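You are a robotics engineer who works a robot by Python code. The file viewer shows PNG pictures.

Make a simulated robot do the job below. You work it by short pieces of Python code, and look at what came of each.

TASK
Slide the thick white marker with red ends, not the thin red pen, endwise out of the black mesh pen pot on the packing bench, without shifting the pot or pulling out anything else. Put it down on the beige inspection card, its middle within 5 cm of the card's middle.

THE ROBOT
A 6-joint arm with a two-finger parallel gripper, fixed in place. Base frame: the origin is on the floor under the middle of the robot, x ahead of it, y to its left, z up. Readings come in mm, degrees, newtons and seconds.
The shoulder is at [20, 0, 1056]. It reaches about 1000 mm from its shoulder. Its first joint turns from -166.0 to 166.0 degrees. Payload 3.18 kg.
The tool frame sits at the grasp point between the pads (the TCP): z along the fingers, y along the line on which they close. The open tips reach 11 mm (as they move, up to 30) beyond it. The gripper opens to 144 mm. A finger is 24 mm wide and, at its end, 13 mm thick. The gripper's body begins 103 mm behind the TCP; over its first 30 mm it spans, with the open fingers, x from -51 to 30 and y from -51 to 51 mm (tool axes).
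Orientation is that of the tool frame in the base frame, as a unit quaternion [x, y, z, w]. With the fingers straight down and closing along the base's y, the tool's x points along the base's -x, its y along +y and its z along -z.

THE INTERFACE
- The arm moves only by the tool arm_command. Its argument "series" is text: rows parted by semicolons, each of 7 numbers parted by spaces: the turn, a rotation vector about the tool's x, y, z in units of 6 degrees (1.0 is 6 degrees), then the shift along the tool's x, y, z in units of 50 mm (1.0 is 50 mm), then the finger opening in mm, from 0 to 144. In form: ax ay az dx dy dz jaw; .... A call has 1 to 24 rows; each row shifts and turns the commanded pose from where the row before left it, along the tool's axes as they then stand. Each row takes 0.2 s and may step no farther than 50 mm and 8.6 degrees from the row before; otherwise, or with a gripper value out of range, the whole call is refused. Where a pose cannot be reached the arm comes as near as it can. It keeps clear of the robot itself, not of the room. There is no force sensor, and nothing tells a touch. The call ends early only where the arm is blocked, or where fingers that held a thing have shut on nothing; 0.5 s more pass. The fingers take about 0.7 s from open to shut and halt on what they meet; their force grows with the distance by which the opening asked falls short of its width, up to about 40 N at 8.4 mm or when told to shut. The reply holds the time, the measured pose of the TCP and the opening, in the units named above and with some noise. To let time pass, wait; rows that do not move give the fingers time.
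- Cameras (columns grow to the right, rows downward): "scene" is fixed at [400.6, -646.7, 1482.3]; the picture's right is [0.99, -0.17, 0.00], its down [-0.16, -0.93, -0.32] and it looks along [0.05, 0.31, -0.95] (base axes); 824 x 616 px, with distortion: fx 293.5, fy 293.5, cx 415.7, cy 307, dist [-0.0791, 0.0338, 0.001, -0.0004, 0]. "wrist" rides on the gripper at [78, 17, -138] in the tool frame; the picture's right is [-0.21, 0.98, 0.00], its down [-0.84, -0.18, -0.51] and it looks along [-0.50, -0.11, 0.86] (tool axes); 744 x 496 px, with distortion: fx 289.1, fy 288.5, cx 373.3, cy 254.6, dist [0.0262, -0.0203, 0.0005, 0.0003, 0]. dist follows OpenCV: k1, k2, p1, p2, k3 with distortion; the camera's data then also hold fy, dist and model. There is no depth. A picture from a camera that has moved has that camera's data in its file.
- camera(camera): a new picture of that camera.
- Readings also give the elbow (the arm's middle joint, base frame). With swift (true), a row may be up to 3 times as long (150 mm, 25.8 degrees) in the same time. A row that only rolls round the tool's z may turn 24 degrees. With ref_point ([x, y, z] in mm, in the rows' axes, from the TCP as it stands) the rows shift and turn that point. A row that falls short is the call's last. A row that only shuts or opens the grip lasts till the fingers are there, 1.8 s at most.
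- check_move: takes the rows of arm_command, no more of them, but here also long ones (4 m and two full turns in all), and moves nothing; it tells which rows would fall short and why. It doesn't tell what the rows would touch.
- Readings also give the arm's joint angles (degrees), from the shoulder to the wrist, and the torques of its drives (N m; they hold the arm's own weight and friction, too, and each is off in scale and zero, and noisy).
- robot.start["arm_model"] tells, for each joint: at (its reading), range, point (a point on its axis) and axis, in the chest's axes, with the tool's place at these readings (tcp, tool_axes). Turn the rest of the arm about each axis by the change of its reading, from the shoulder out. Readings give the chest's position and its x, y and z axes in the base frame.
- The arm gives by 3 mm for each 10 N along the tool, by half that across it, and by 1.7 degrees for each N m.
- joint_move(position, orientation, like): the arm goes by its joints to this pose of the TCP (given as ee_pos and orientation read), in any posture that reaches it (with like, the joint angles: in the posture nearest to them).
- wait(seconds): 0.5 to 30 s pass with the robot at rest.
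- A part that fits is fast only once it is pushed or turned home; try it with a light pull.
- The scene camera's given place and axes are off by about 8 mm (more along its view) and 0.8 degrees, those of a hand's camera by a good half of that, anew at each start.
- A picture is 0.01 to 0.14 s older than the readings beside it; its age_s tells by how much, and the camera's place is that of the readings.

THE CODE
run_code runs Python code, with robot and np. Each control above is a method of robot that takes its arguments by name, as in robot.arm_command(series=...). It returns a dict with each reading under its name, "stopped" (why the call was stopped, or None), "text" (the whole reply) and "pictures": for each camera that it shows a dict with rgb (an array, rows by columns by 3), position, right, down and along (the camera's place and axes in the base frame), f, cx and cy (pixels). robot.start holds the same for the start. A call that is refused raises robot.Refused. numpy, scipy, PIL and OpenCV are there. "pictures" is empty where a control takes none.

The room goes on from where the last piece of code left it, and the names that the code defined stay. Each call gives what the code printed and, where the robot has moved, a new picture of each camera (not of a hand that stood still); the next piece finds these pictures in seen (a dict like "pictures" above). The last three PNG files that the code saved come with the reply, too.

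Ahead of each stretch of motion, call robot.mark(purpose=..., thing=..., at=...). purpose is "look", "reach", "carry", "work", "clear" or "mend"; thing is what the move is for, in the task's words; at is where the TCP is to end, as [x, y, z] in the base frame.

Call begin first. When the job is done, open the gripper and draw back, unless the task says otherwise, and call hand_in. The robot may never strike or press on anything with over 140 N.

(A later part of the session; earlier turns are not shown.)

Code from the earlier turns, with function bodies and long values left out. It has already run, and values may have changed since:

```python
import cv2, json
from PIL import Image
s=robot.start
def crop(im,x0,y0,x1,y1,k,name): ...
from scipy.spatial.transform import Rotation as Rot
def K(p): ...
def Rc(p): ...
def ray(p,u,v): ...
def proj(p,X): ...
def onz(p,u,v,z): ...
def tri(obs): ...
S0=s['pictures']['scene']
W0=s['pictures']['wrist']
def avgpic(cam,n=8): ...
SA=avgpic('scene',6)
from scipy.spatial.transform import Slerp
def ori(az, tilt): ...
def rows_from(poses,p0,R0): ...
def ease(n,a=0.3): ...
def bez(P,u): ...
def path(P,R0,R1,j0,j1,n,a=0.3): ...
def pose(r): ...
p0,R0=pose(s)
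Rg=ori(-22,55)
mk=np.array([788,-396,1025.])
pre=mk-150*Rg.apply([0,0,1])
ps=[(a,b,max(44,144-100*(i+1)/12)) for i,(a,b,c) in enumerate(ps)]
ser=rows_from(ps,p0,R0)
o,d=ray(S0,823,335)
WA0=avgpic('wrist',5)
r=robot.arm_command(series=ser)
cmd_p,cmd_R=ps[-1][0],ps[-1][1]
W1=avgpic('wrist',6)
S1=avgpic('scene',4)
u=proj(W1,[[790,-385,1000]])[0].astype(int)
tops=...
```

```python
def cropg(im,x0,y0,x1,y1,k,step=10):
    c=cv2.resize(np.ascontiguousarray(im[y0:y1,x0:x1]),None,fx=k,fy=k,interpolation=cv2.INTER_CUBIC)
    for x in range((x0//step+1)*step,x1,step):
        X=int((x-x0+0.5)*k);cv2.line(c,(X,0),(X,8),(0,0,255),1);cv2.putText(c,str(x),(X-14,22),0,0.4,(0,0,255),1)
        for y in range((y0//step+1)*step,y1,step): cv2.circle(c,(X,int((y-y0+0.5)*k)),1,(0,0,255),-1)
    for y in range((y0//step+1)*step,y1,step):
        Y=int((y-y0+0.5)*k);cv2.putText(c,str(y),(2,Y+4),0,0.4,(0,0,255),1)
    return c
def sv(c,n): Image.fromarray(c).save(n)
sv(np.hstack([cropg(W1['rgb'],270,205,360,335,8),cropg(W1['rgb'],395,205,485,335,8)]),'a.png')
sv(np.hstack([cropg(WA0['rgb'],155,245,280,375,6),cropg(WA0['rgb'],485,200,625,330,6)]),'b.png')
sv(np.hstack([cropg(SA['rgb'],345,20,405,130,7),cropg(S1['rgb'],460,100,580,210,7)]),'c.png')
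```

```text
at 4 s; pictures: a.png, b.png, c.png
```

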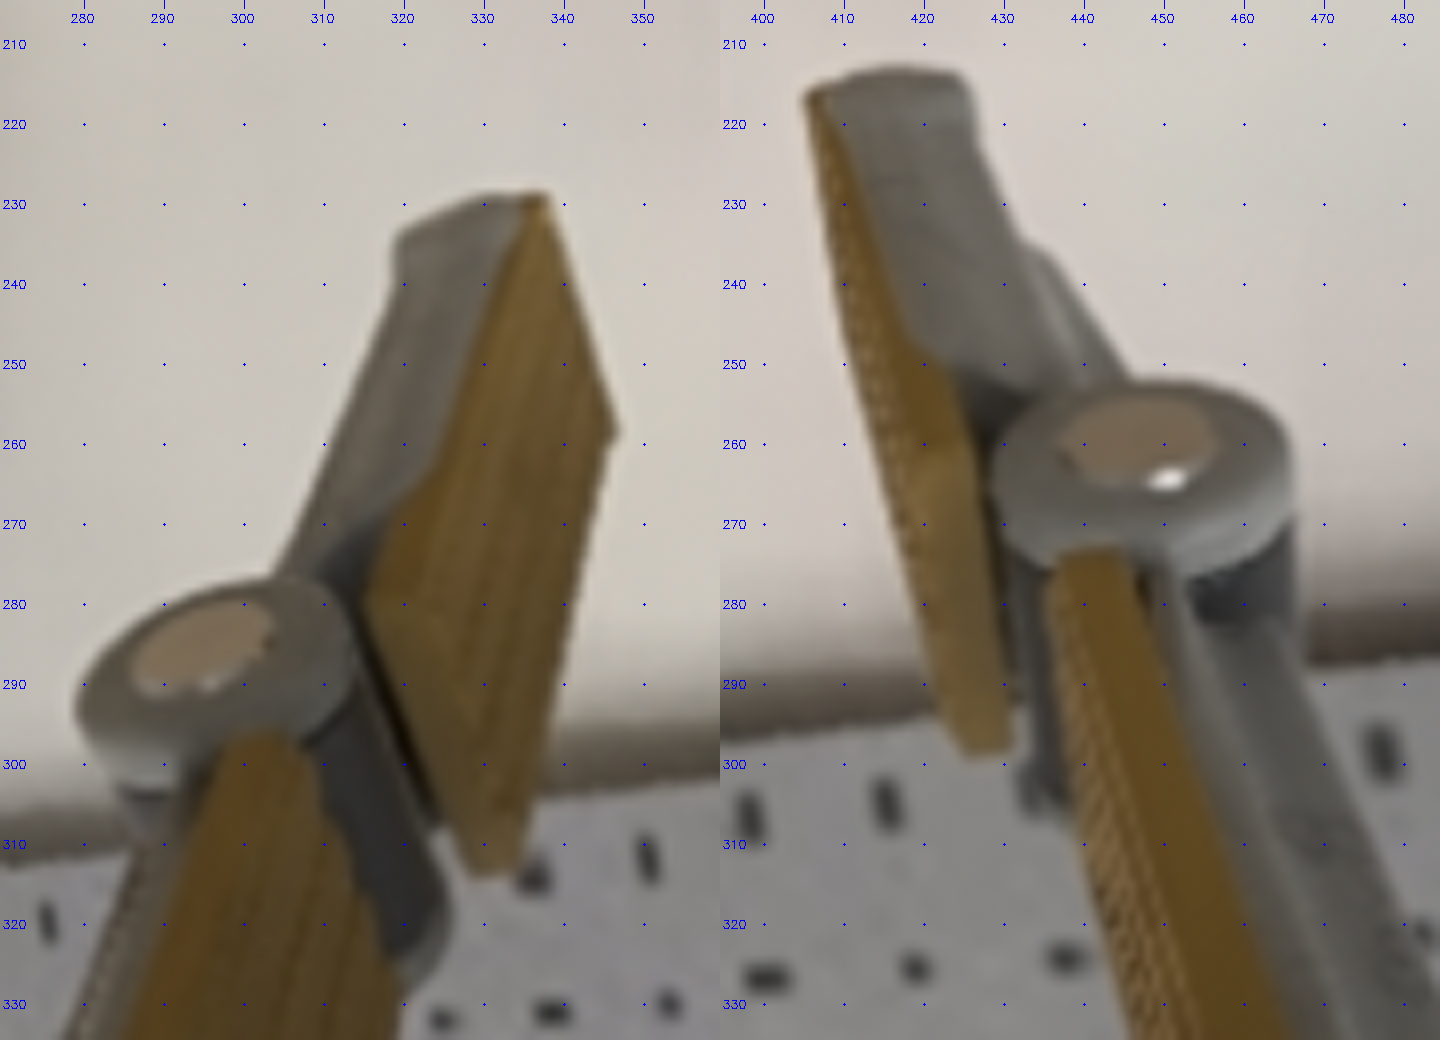

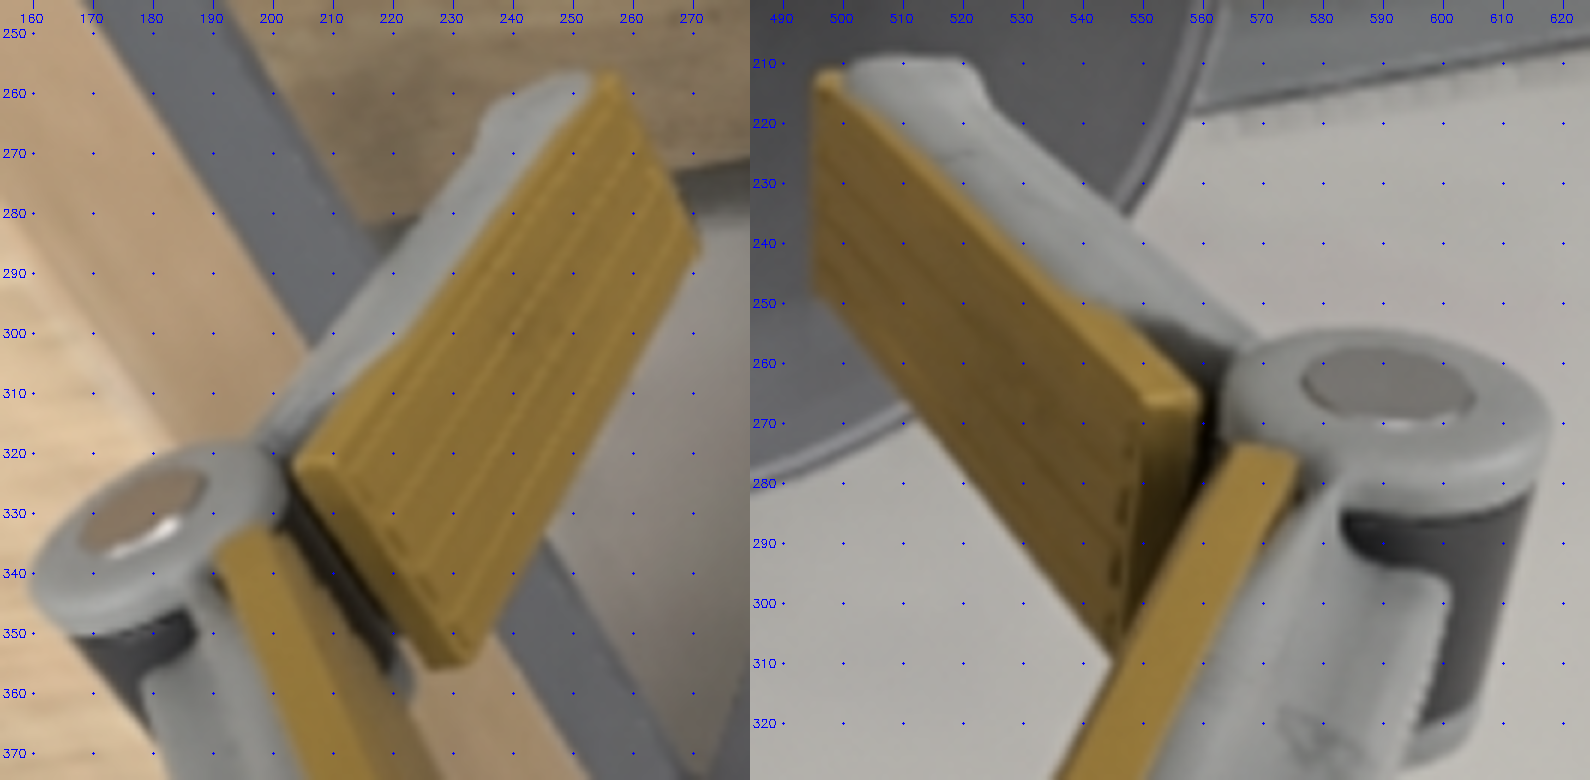

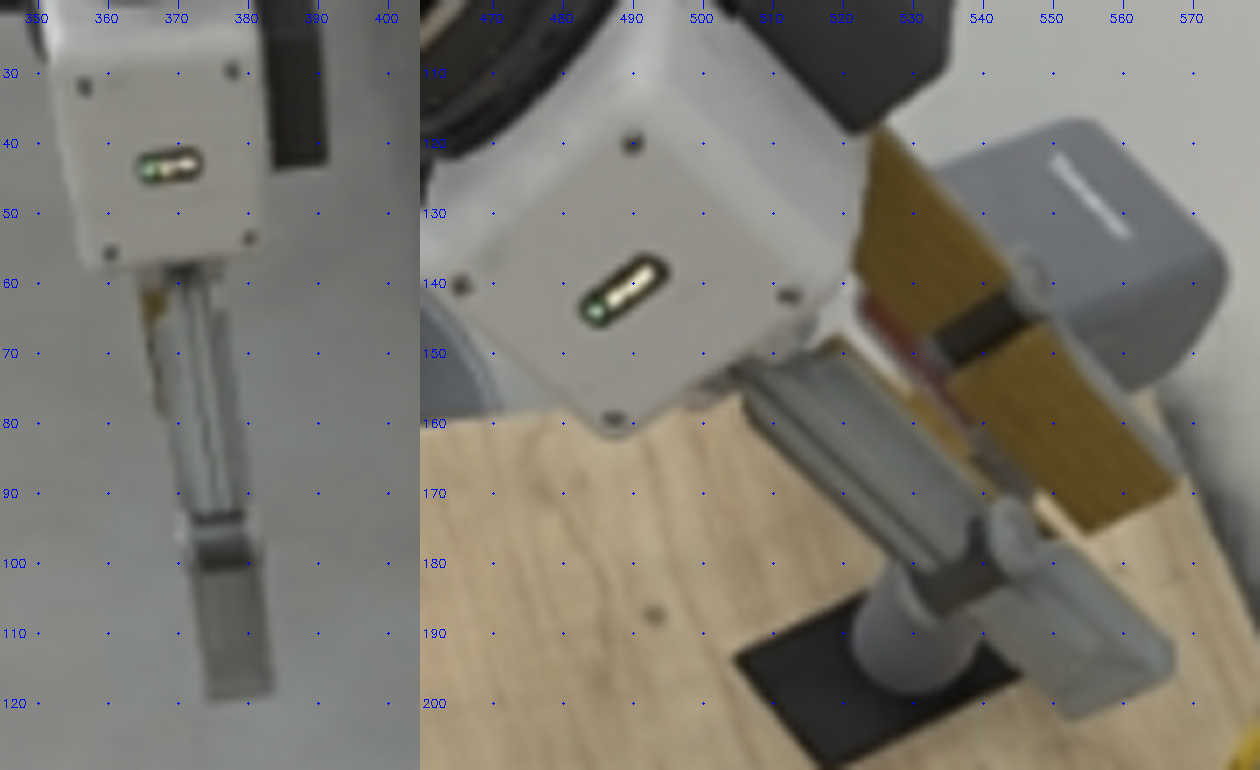

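```python
def ortho(p,x0,x1,y0,y1,z,res=1.0):
    xs=np.arange(x0,x1,res);ys=np.arange(y1,y0,-res);X,Y=np.meshgrid(xs,ys)
    P=np.stack([X.ravel(),Y.ravel(),np.full(X.size,z)],1);Yc=(P-p['position'])@Rc(p)
    x=Yc[:,0]/Yc[:,2];y=Yc[:,1]/Yc[:,2];r2=x*x+y*y;k1,k2,p1,p2,_=p['dist'];d=1+k1*r2+k2*r2*r2
    u=p['f']*(x*d+2*p1*x*y+p2*(r2+2*x*x))+p['cx'];v=p['fy']*(y*d+p1*(r2+2*y*y)+2*p2*x*y)+p['cy']
    bad=(Yc[:,2]<=0)|(r2>3.2);u[bad]=-10
    return cv2.remap(p['rgb'],u.reshape(X.shape).astype('f'),v.reshape(X.shape).astype('f'),cv2.INTER_CUBIC)
a=ortho(SA,520,920,-1000,-150,903,0.7);b=ortho(W1,520,920,-1000,-150,903,0.7)
sv(np.hstack([a,b]),'a.png')
sv(cropg(W1['rgb'],0,0,330,240,4,20),'b.png')
sv(cropg(SA['rgb'],460,260,680,520,5,20),'c.png')
```

```text
at 4 s; pictures: a.png, b.png, c.png
```

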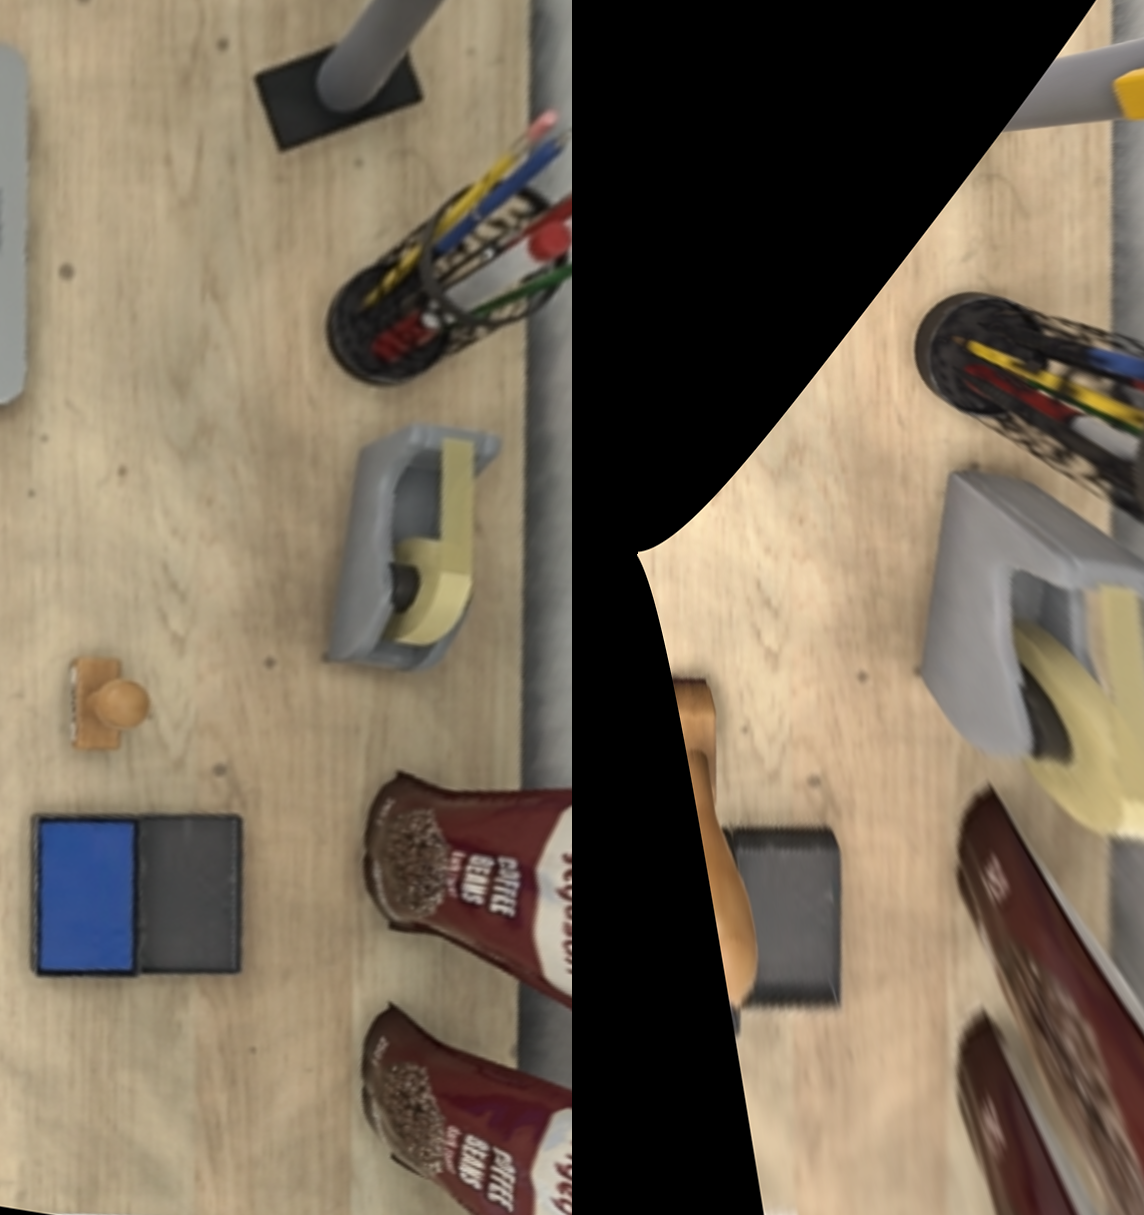

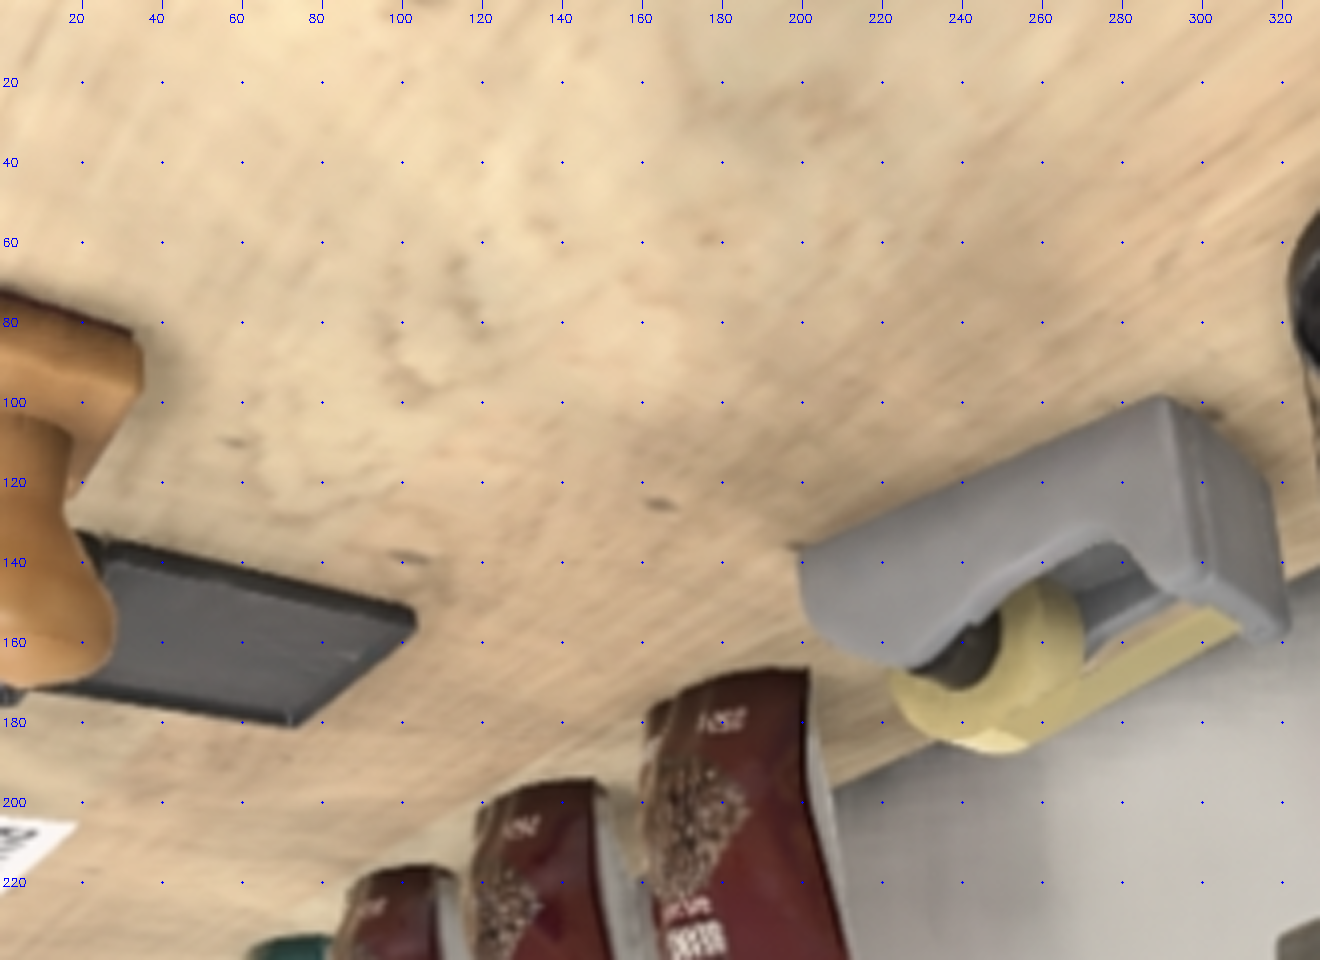

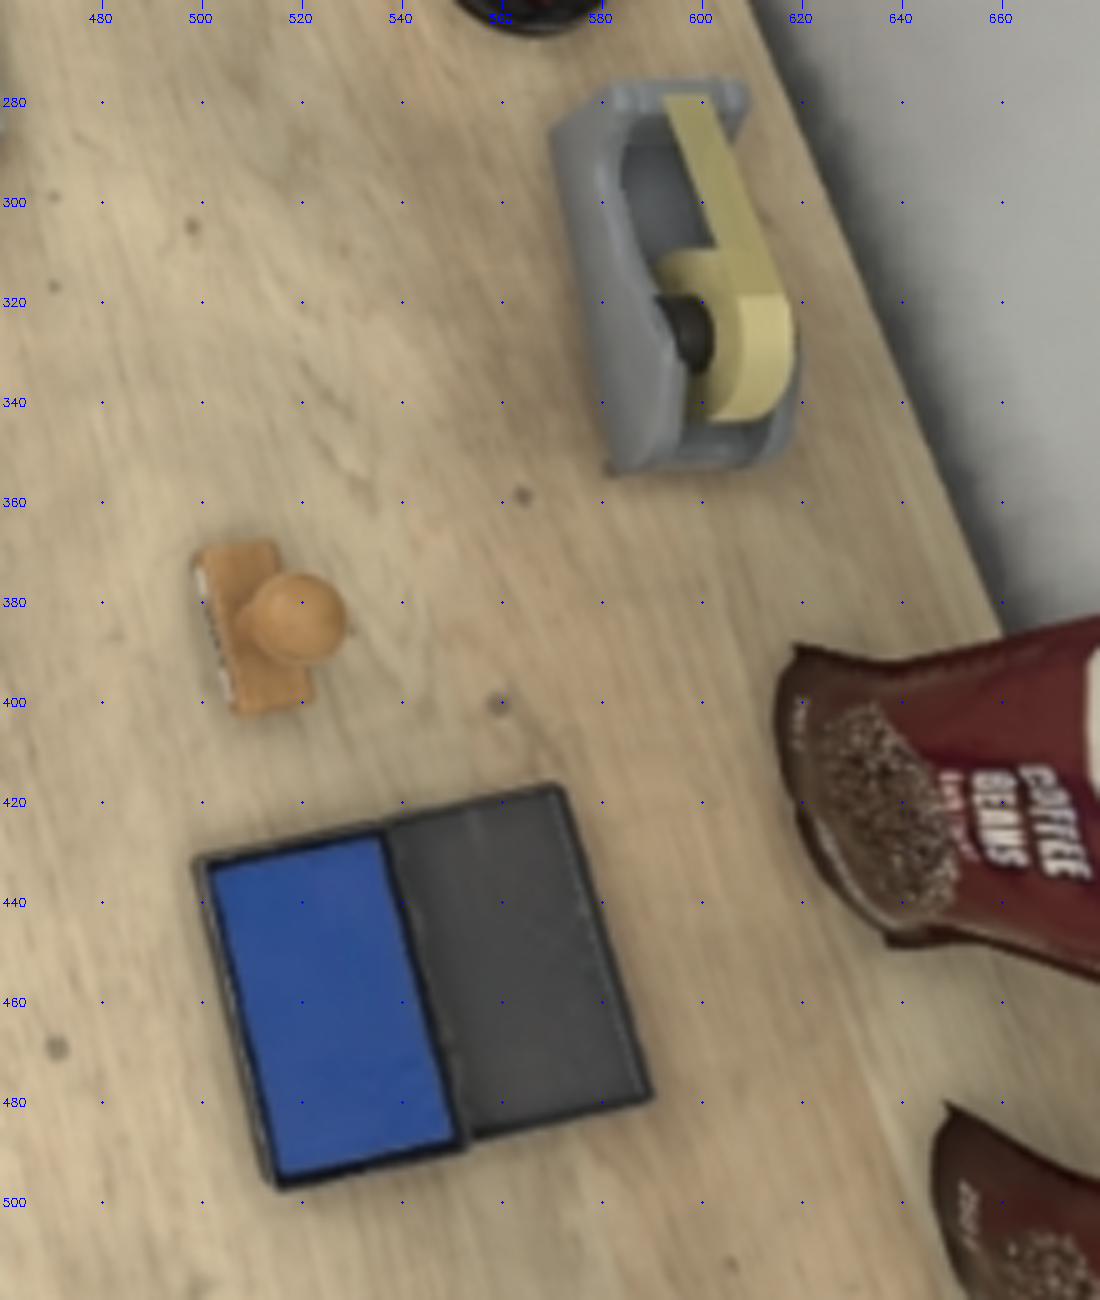

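```python
rs=[robot.camera(camera='wrist') for i in range(6)]
print(rs[0]['text'])
for q in rs: print(q.get('ee_pos'),q.get('orientation'),q['pictures']['wrist']['position'],q['pictures']['wrist']['along']*100)
print(WA0['position'],W0['position'])
print(cmd_R.inv().apply(W1['position']-cmd_p), cmd_R.inv().as_matrix()@Rc(W1)*100)
sv(np.hstack([cropg(SA['rgb'],625,15,685,75,8),cropg(W1['rgb'],645,255,705,315,8)]),'c.png')
```

```text
taken
None None [ 534.5 -275.3 1125.4] [ 88.13 -46.45  -8.69]
None None [ 534.5 -275.3 1125.4] [ 88.13 -46.45  -8.69]
None None [ 534.5 -275.3 1125.4] [ 88.13 -46.45  -8.69]
None None [ 534.5 -275.3 1125.4] [ 88.13 -46.45  -8.69]
None None [ 534.5 -275.3 1125.4] [ 88.13 -46.45  -8.69]
None None [ 534.5 -275.3 1125.4] [ 88.13 -46.45  -8.69]
[ 350.9  113.7 1092.8] [ 350.9  113.7 1092.8]
[  78.51   16.95 -137.16] [[-19.97 -84.43 -49.73]
 [ 97.99 -17.26 -10.05]
 [ -0.1  -50.73  86.17]]
at 4 s; pictures: c.png
```

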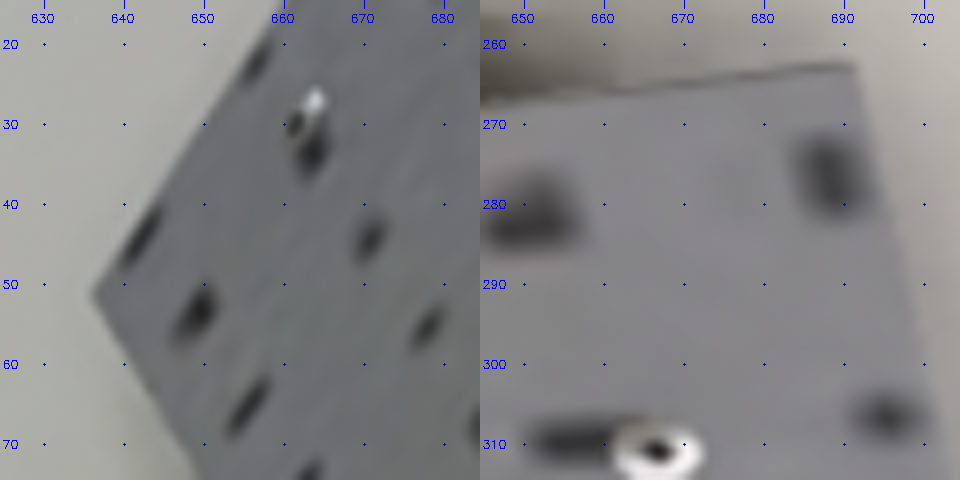

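```python
from scipy.optimize import least_squares
Rct=Rot.from_matrix(np.array([[-0.207,0.978,0],[-0.843,-0.178,-0.508],[-0.497,-0.105,0.861]]).T); pct=np.array([78,17,-137.6])
views={'W0':(np.array([427.5,97,956.3]),Rot.from_quat([0,1,0,0])),'W1':(np.array([673.9,-349.9,1110.8]),cmd_R)}
def pj(p,X):
    Yc=(np.atleast_2d(X)-p['position'])@Rc(p)
    x=Yc[:,0]/Yc[:,2];y=Yc[:,1]/Yc[:,2];r2=x*x+y*y;k1,k2,p1,p2,_=p['dist'];d=1+k1*r2+k2*r2*r2
    return np.stack([p['f']*(x*d+2*p1*x*y+p2*(r2+2*x*x))+p['cx'],p['fy']*(y*d+p1*(r2+2*y*y)+2*p2*x*y)+p['cy']],1)
def mkcam(base,pos,M):
    c={k:base[k] for k in ['f','fy','cx','cy','dist']};c.update(position=pos,right=M[:,0],down=M[:,1],along=M[:,2]);return c
table=dict(A={'S':(564.3,358.8),'W1':(164.3,125.3)},B={'S':(559.3,400.4),'W1':(101.7,138.8)},C={'S':(530,385.5),'W1':(58,110)},D={'S':(581.3,353.3),'W1':(198.5,136.3)},
 E={'S':(402.3,185.3),'W0':(106.3,302.5)},F={'S':(451.8,181.5),'W0':(171.2,386)},G={'S':(464.9,249.7),'W0':(28.7,397)},H={'S':(493.1,187.4),'W0':(189.2,435)})
free={k:{'S':a,'W1':b} for k,(a,b) in tops.items() if k!='ybot'}
free['peg']={'S':(635.8,51.3),'W1':(691.5,263)};free['screw']={'S':(663,28.3),'W1':(666.7,311)}
# finger corners: (view, side, name)->pixel
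fing={'W1':(44.5,{(-1,'t+'):(338,229),(-1,'t-'):(347,258.5),(-1,'b+'):(321.5,280),(-1,'b-'):(335,313),(1,'t+'):(405,216),(1,'t-'):(410,247.5),(1,'b+'):(418,263),(1,'b-'):(423.5,298),(-1,'pin'):(295,285.5),(1,'pin'):(446.5,259.5)}),
 'W0':(143.9,{(-1,'t+'):(257.5,256.5),(-1,'t-'):(271.5,286),(-1,'b+'):(210,321),(-1,'b-'):(233,354.5),(1,'t+'):(495,211.5),(1,'t-'):(494.7,248.5),(1,'b+'):(549.5,266),(1,'b-'):(545.5,311),(-1,'pin'):(178.3,330),(1,'pin'):(591,263.3)})}
fingS={'W1':{(1,'t+'):(554.8,176),(1,'t-'):(567.5,169),(1,'b+'):(534.5,153.5),(1,'b-'):(548,145.5)}}
screws={'W1':[(465.5,140.3),(490,120),(487.3,159.5),(512.3,141.7)],'W0':[(356.6,32),(377.8,29.6),(360.4,55.7),(380.3,53.5)]}
def BA(verbose=True):
    P={'S':np.zeros(6),'W':np.zeros(6),'z':np.array([903.]),'pad':np.array([11.,38,12,6,14]),'scr':np.array([22.,-51,-170,-110])}
    for v in views: P['v'+v]=np.zeros(6)
    for v in fing: P['f'+v]=np.array([fing[v][0]/2,25.,0])
    def cams(P):
        C={'S':mkcam(S0,S0['position']+P['S'][:3],Rot.from_rotvec(P['S'][3:],degrees=True).as_matrix()@Rc(S0))};T={}
        pc=pct+P['W'][:3];Rcc=Rot.from_rotvec(P['W'][3:],degrees=True)*Rct
        C['T']=mkcam(W0,pc,Rcc.as_matrix())
        for v,(p,R) in views.items():
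            p=p+P['v'+v][:3];R=R*Rot.from_rotvec(P['v'+v][3:],degrees=True);T[v]=(p,R)
            C[v]=mkcam(W0,p+R.apply(pc),(R*Rcc).as_matrix())
        return C,T
    C,T=cams(P)
    for k,o in table.items(): P['t'+k]=tri([(C[v],*uv) for v,uv in o.items()])[0][:2]
    for k,o in free.items(): P['p'+k]=tri([(C[v],*uv) for v,uv in o.items()])[0]
    keys=list(P);sz=np.cumsum([0]+[len(P[k]) for k in keys])
    un=lambda x:{k:x[sz[i]:sz[i+1]] for i,k in enumerate(keys)}
    def fp(P,v,sd,n):
        h,zt,tl=P['f'+v];hw,L,py,pz,px=P['pad']
        if n=='pin': return np.array([px,sd*(h+tl+py),zt-L-pz])
        return np.array([hw*(1 if n[1]=='+' else -1),sd*(h+(tl if n[0]=='b' else -tl)),zt-(L if n[0]=='b' else 0)])
    def res(x,lab=False):
        P=un(x);C,T=cams(P);r={}
        r['pS']=P['S']/[6,6,9,.6,.6,.6];r['pW']=P['W']/[3.5,3.5,4.5,.4,.4,.4]
        for v in views: r['pv'+v]=P['v'+v]/[.8,.8,.8,.25,.25,.25]
        for k,o in table.items():
            for v,uv in o.items(): r['t'+k+v]=(pj(C[v],np.r_[P['t'+k],P['z']])[0]-uv)/0.5
        for k,o in free.items():
            for v,uv in o.items(): r['p'+k+v]=(pj(C[v],P['p'+k])[0]-uv)/0.7
        for v,(w,o) in fing.items():
            r['w'+v]=np.array([(P['f'+v][0]-w/2)/0.5,P['f'+v][2]/1.5])
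            for (sd,n),uv in o.items(): r[f'f{v}{sd}{n}']=(pj(C['T'],fp(P,v,sd,n))[0]-uv)/0.7
        for v,o in fingS.items():
            for (sd,n),uv in o.items(): r[f'fS{v}{sd}{n}']=(pj(C['S'],T[v][0]+T[v][1].apply(fp(P,v,sd,n)))[0]-uv)/0.7
        a,b,c,d=P['scr']
        for v,o in screws.items():
            r['scr'+v]=((pj(C['S'],T[v][0]+T[v][1].apply([[a,b,c],[-a,b,c],[a,b,d],[-a,b,d]]))-o)/0.5).ravel()
        r['geo']=np.array([(b+51)/2,(P['fW0'][1]-10.5)/1.5])
        return r if lab else np.concatenate(list(r.values()))
    o=least_squares(res,np.concatenate([P[k] for k in keys]),loss='soft_l1',f_scale=1.5)
    P=un(o.x);sd=un(np.sqrt(np.diag(np.linalg.inv(o.jac.T@o.jac))))
    if verbose:
        for k in keys:
            if k[0]!='t': print(k,P[k],'+-',sd[k])
        print({k:v for k,v in res(o.x,True).items() if np.abs(v).max()>1.8},o.cost)
    return (P,)+cams(P)
P,C,T=BA()
```

```text
S [  3.58  -3.84 -11.    -0.6   -0.16   0.22] +- [2.89 2.23 3.41 0.24 0.24 0.19]
W [ 8.51  1.72 -5.99  0.45  0.1  -0.02] +- [0.75 0.52 1.64 0.14 0.21 0.12]
z [898.01] +- [2.11]
pad [11.52 56.09 12.58  3.86 12.79] +- [0.15 0.57 0.44 0.64 0.5 ]
scr [  21.04  -50.47 -157.84 -115.93] +- [0.32 1.42 1.61 1.7 ]
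vW0 [ 0.34  0.04  0.17  0.07 -0.04 -0.03] +- [0.82 0.79 0.78 0.19 0.19 0.18]
vW1 [-0.41  0.02 -0.11 -0.05  0.1  -0.2 ] +- [0.83 0.78 0.77 0.2  0.21 0.2 ]
fW1 [22.8  28.21  0.76] +- [0.2  1.62 0.15]
fW0 [72.23  9.45  0.79] +- [0.42 1.56 0.18]
pblack [ 750.3  -404.23 1045.71] +- [2.7  1.85 1.76]
pmarker [ 783.21 -407.09 1037.44] +- [2.49 1.56 1.69]
pgreen [ 824.28 -413.81 1073.36] +- [2.63 1.58 1.65]
pyellow [ 748.73 -369.75 1073.51] +- [2.2  1.29 1.47]
pred [ 819.49 -373.41 1043.44] +- [2.69 1.46 1.75]
pblue [ 785.87 -355.76 1044.81] +- [2.51 1.33 1.67]
ppeg [ 875.04 -153.65 1151.3 ] +- [2.97 1.96 1.63]
pscrew [ 875.85 -177.1  1190.68] +- [2.81 1.79 1.57]
{'pW': array([ 2.43,  0.49, -1.33,  1.13,  0.24, -0.06]), 'pblackS': array([  1.16, -10.97]), 'fW11b-': array([0.85, 2.51])} 37.6442372529287
at 4 s; pictures: none, as the robot has not moved
```

```python
del free['black']
P,C,T=BA()
o,d=ray(C['W1'],352.6,200.6)
for x in range(748,772,3):
    X=o+d*(x-o[0])/d[0];print(X,pj(C['S'],X))
SB=avgpic('scene',12);W1=avgpic('wrist',12)
def sharp(im,s=1.0,a=1.2):
    f=im.astype(float);return np.clip(f+a*(f-cv2.GaussianBlur(f,(0,0),s)),0,255).astype(np.uint8)
def gam(im,g=0.7): return (255*(im/255.)**g).astype(np.uint8)
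sv(cropg(gam(sharp(SB['rgb'])),542,188,642,272,13,5),'a.png')
sv(cropg(gam(sharp(W1['rgb'])),315,30,425,140,10,5),'b.png')
sv(cropg(gam(sharp(W1['rgb'])),325,125,425,240,10,5),'c.png')
```

```text
S [  3.68  -4.09 -10.83  -0.62  -0.14   0.22] +- [2.87 2.22 3.39 0.24 0.24 0.19]
W [ 8.39  1.77 -5.73  0.47  0.1  -0.01] +- [0.74 0.52 1.61 0.14 0.21 0.12]
z [897.65] +- [2.09]
pad [11.5  56.05 12.59  3.83 12.75] +- [0.15 0.57 0.43 0.63 0.5 ]
scr [  21.06  -50.7  -157.67 -115.74] +- [0.32 1.4  1.59 1.68]
vW0 [ 0.3   0.04  0.16  0.06 -0.04 -0.02] +- [0.81 0.79 0.77 0.19 0.19 0.18]
vW1 [-0.37  0.03 -0.1  -0.03  0.09 -0.18] +- [0.82 0.78 0.76 0.2  0.21 0.2 ]
fW1 [22.77 28.32  0.76] +- [0.19 1.59 0.15]
fW0 [72.17  9.57  0.79] +- [0.41 1.52 0.18]
pmarker [ 783.38 -407.28 1037.34] +- [2.48 1.57 1.68]
pgreen [ 824.4  -414.03 1073.25] +- [2.6  1.58 1.63]
pyellow [ 748.89 -369.9  1073.42] +- [2.19 1.29 1.45]
pred [ 819.59 -373.61 1043.36] +- [2.66 1.45 1.73]
pblue [ 785.98 -355.92 1044.75] +- [2.5  1.34 1.66]
ppeg [ 874.85 -154.14 1151.24] +- [2.93 1.94 1.61]
pscrew [ 875.74 -177.53 1190.57] +- [2.78 1.77 1.55]
{'pW': array([ 2.4 ,  0.5 , -1.27,  1.17,  0.26, -0.02]), 'fW11b-': array([0.81, 2.48])} 21.872584579140117
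[ 748.   -402.25 1047.12] [[584.3  217.84]]
[ 751.   -404.04 1046.11] [[585.91 218.83]]
[ 754.   -405.82 1045.09] [[587.52 219.82]]
[ 757.   -407.6  1044.08] [[589.13 220.8 ]]
[ 760.   -409.38 1043.06] [[590.73 221.79]]
[ 763.   -411.16 1042.05] [[592.32 222.76]]
[ 766.   -412.94 1041.03] [[593.91 223.74]]
[ 769.   -414.72 1040.02] [[595.5  224.71]]
at 4 s; pictures: a.png, b.png, c.png
```

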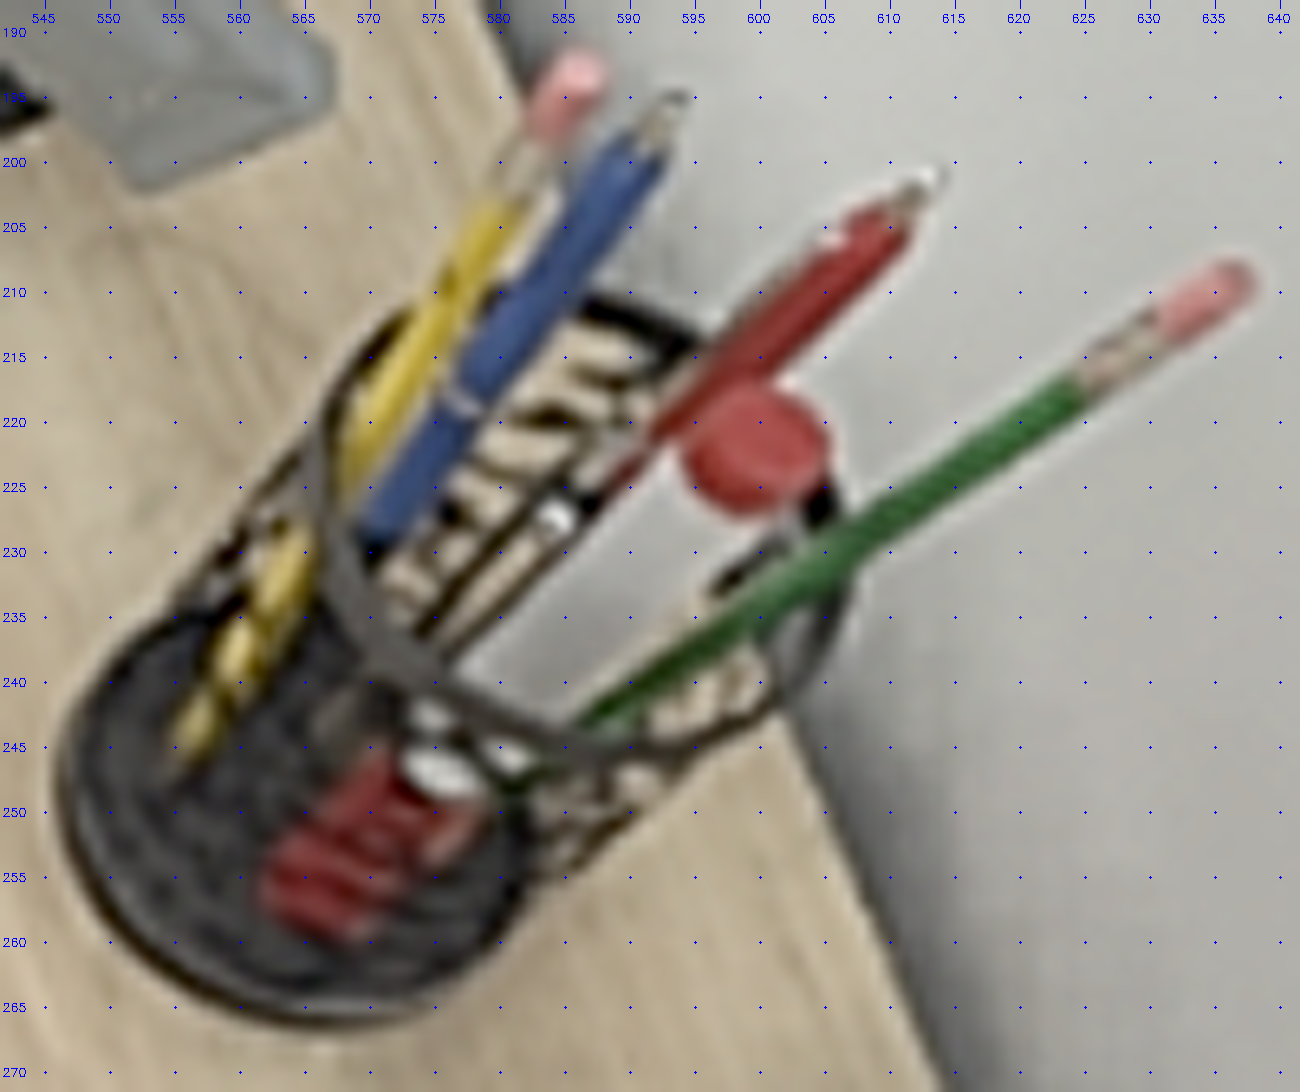

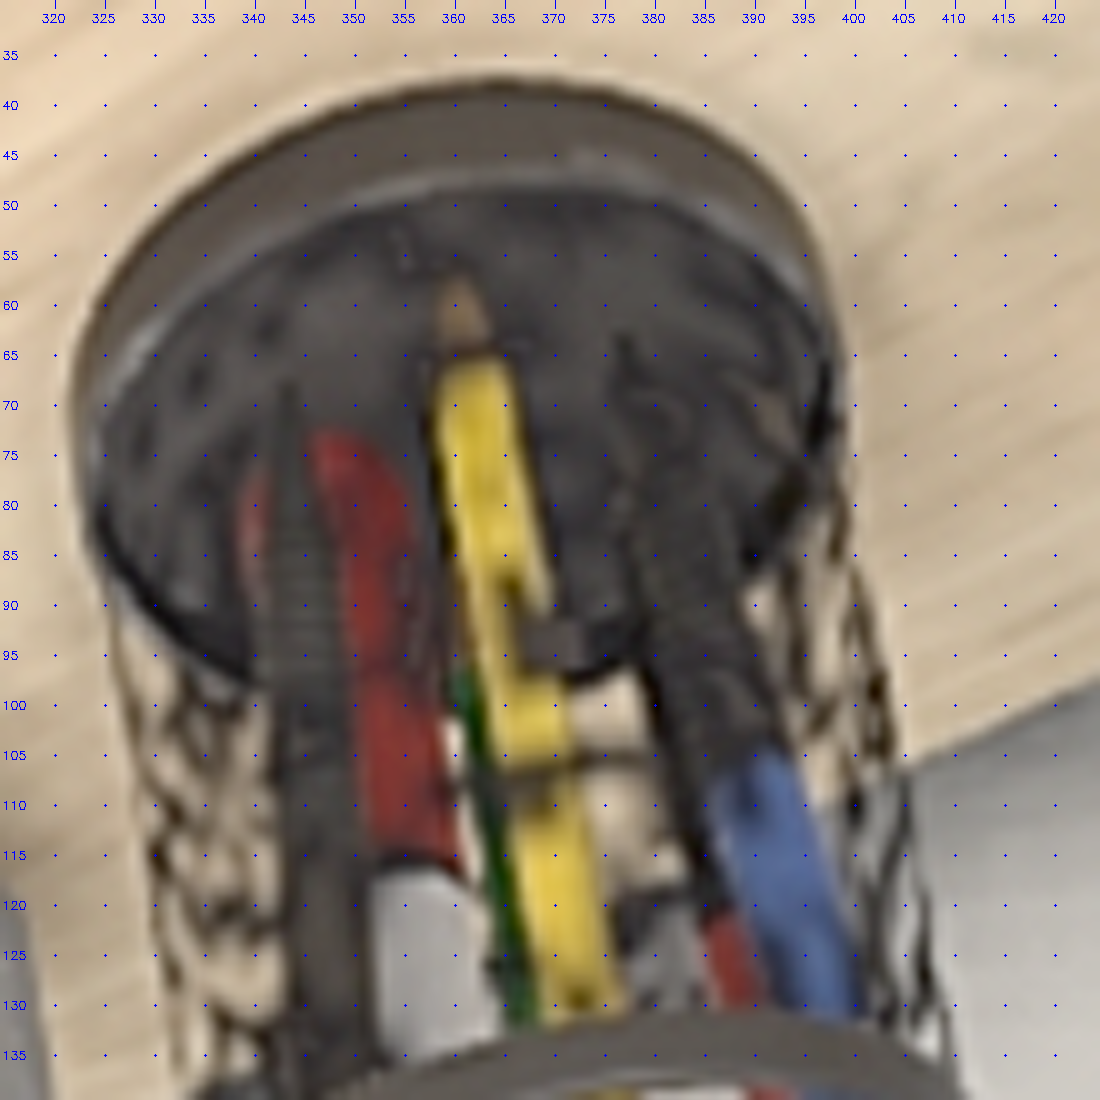

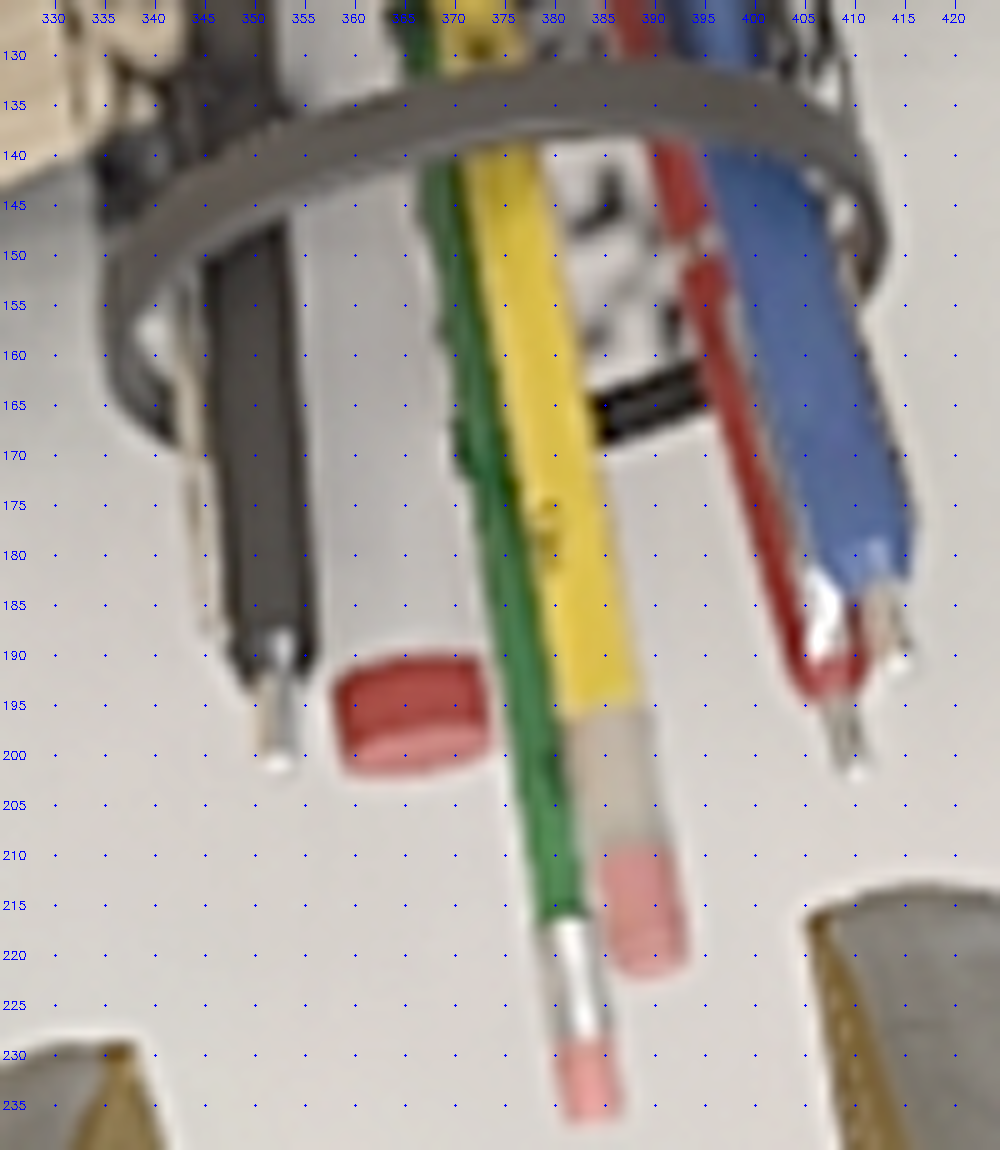

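```python
free['black']={'S':(590.2,221.4),'W1':(352.4,200.7)}
free['marker']={'S':(600.3,221.2),'W1':(366.0,199.4)}
P,C,T=BA(False)
def line3(o1,o2):
    ns=[]
    for c,a,b in (o1,o2):
        o,d1=ray(c,*a);_,d2=ray(c,*b);n=np.cross(d1,d2);n/=np.linalg.norm(n);ns.append((n,n@o))
    return lambda z: np.linalg.solve(np.array([ns[0][0],ns[1][0],[0,0,1]]),[ns[0][1],ns[1][1],z])
bot={}
bot['marker']=tri([(C['S'],566,255.3),(C['W1'],347,77)]);print(bot['marker'],onz(C['S'],566,255.3,902),onz(C['W1'],347,77,902));bot['marker']=bot['marker'][0]
bot['black']=onz(C['W1'],343,66,902);bot['yellow']=onz(C['W1'],359.7,53,902)
bot['green']=line3((C['S'],(636.5,209.3),(587,242.7)),(C['W1'],(383.7,236),(369.8,145)))(902)
bot['red']=line3((C['S'],(613.5,201),(597,217.5)),(C['W1'],(409.8,201),(389,122)))(902)
bot['blue']=line3((C['S'],(593.5,195.3),(571,228.5)),(C['W1'],(414.4,191),(389.5,107)))(902)
top={k:P['p'+k] for k in bot}
for k in bot:
    d=top[k]-bot[k];print(k,top[k],bot[k],np.linalg.norm(d),d/np.linalg.norm(d))
# rim centre line
rimS=[(566,225),(567.5,233),(573,239),(580,243.3),(590,245.8),(598,244.3),(604.5,238),(606.3,232),(594,214),(588,211),(571,213),(567.5,218)]
rimW=[(336,157),(339,148),(350,141.5),(365,136.5),(380,134.3),(395,134.7),(405,138),(412,148),(390,165),(340,166)]
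def circ(c,r,n=720):
    a=np.linspace(0,2*np.pi,n);return np.stack([c[0]+r*np.cos(a),c[1]+r*np.sin(a),np.full(n,c[2])],1)
def rr(x):
    out=[]
    for c,pts in((C['S'],rimS),(C['W1'],rimW)):
        q=pj(c,circ(x[:3],x[3],4000));out+=[np.min(np.linalg.norm(q-p,axis=1)) for p in pts]
    return out
o=least_squares(rr,[786,-388,995,40],diff_step=1e-4);rim=o.x;print(rim,o.fun)
rad=dict(marker=9,black=5,red=5,blue=5,green=3.8,yellow=3.8)
def overlay(p,c,x0,y0,x1,y1,k):
    im=cropg(gam(p['rgb']),x0,y0,x1,y1,k,20)
    f=lambda X:((pj(c,X)-[x0,y0]+0.5)*k).astype(np.int32)
    cv2.polylines(im,[f(circ(rim[:3],rim[3],90)),f(circ([rim[0],rim[1],P['z'][0]],rim[3]+1,90))],False,(0,255,255),1)
    for n in top:
        cv2.polylines(im,[f(np.linspace(top[n],bot[n],10)),f(circ(top[n],rad[n],20)),f(circ(bot[n],rad[n],20))],False,(255,0,255),1)
    return im
sv(overlay(SB,C['S'],542,188,642,272,10),'a.png');sv(overlay(W1,C['W1'],310,30,430,245,5),'b.png')
```

```text
(array([ 785.65, -406.2 ,  903.21]), [np.float64(0.9173704597141614), np.float64(0.9173704597141694)]) [ 787.49 -405.12  902.  ] [ 785.75 -406.91  902.  ]
marker [ 783.   -407.23 1038.27] [ 785.65 -406.2   903.21] 135.09042802935897 [-0.02 -0.01  1.  ]
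black [ 758.82 -408.88 1043.53] [ 770.1  -401.15  902.  ] 142.19220244404602 [-0.08 -0.05  1.  ]
yellow [ 748.9  -369.91 1073.42] [ 767.1  -379.05  902.  ] 172.62555884052355 [-0.11  0.05  0.99]
green [ 824.41 -414.05 1073.25] [ 803.96 -401.07  902.  ] 172.9520326702641 [ 0.12 -0.08  0.99]
red [ 819.6  -373.62 1043.36] [ 805.51 -380.82  902.  ] 142.2401792367769 [0.1  0.05 0.99]
blue [ 785.99 -355.93 1044.75] [ 788.48 -372.15  902.  ] 143.6888088311444 [-0.02  0.11  0.99]
[ 786.85 -392.4   994.     39.89] [0.12 1.15 0.65 0.38 0.45 0.36 0.14 0.04 0.55 0.08 0.35 0.16 1.59 0.82
 0.23 0.11 0.37 0.35 0.62 0.72 0.2  0.2 ]
at 4 s; pictures: a.png, b.png
```

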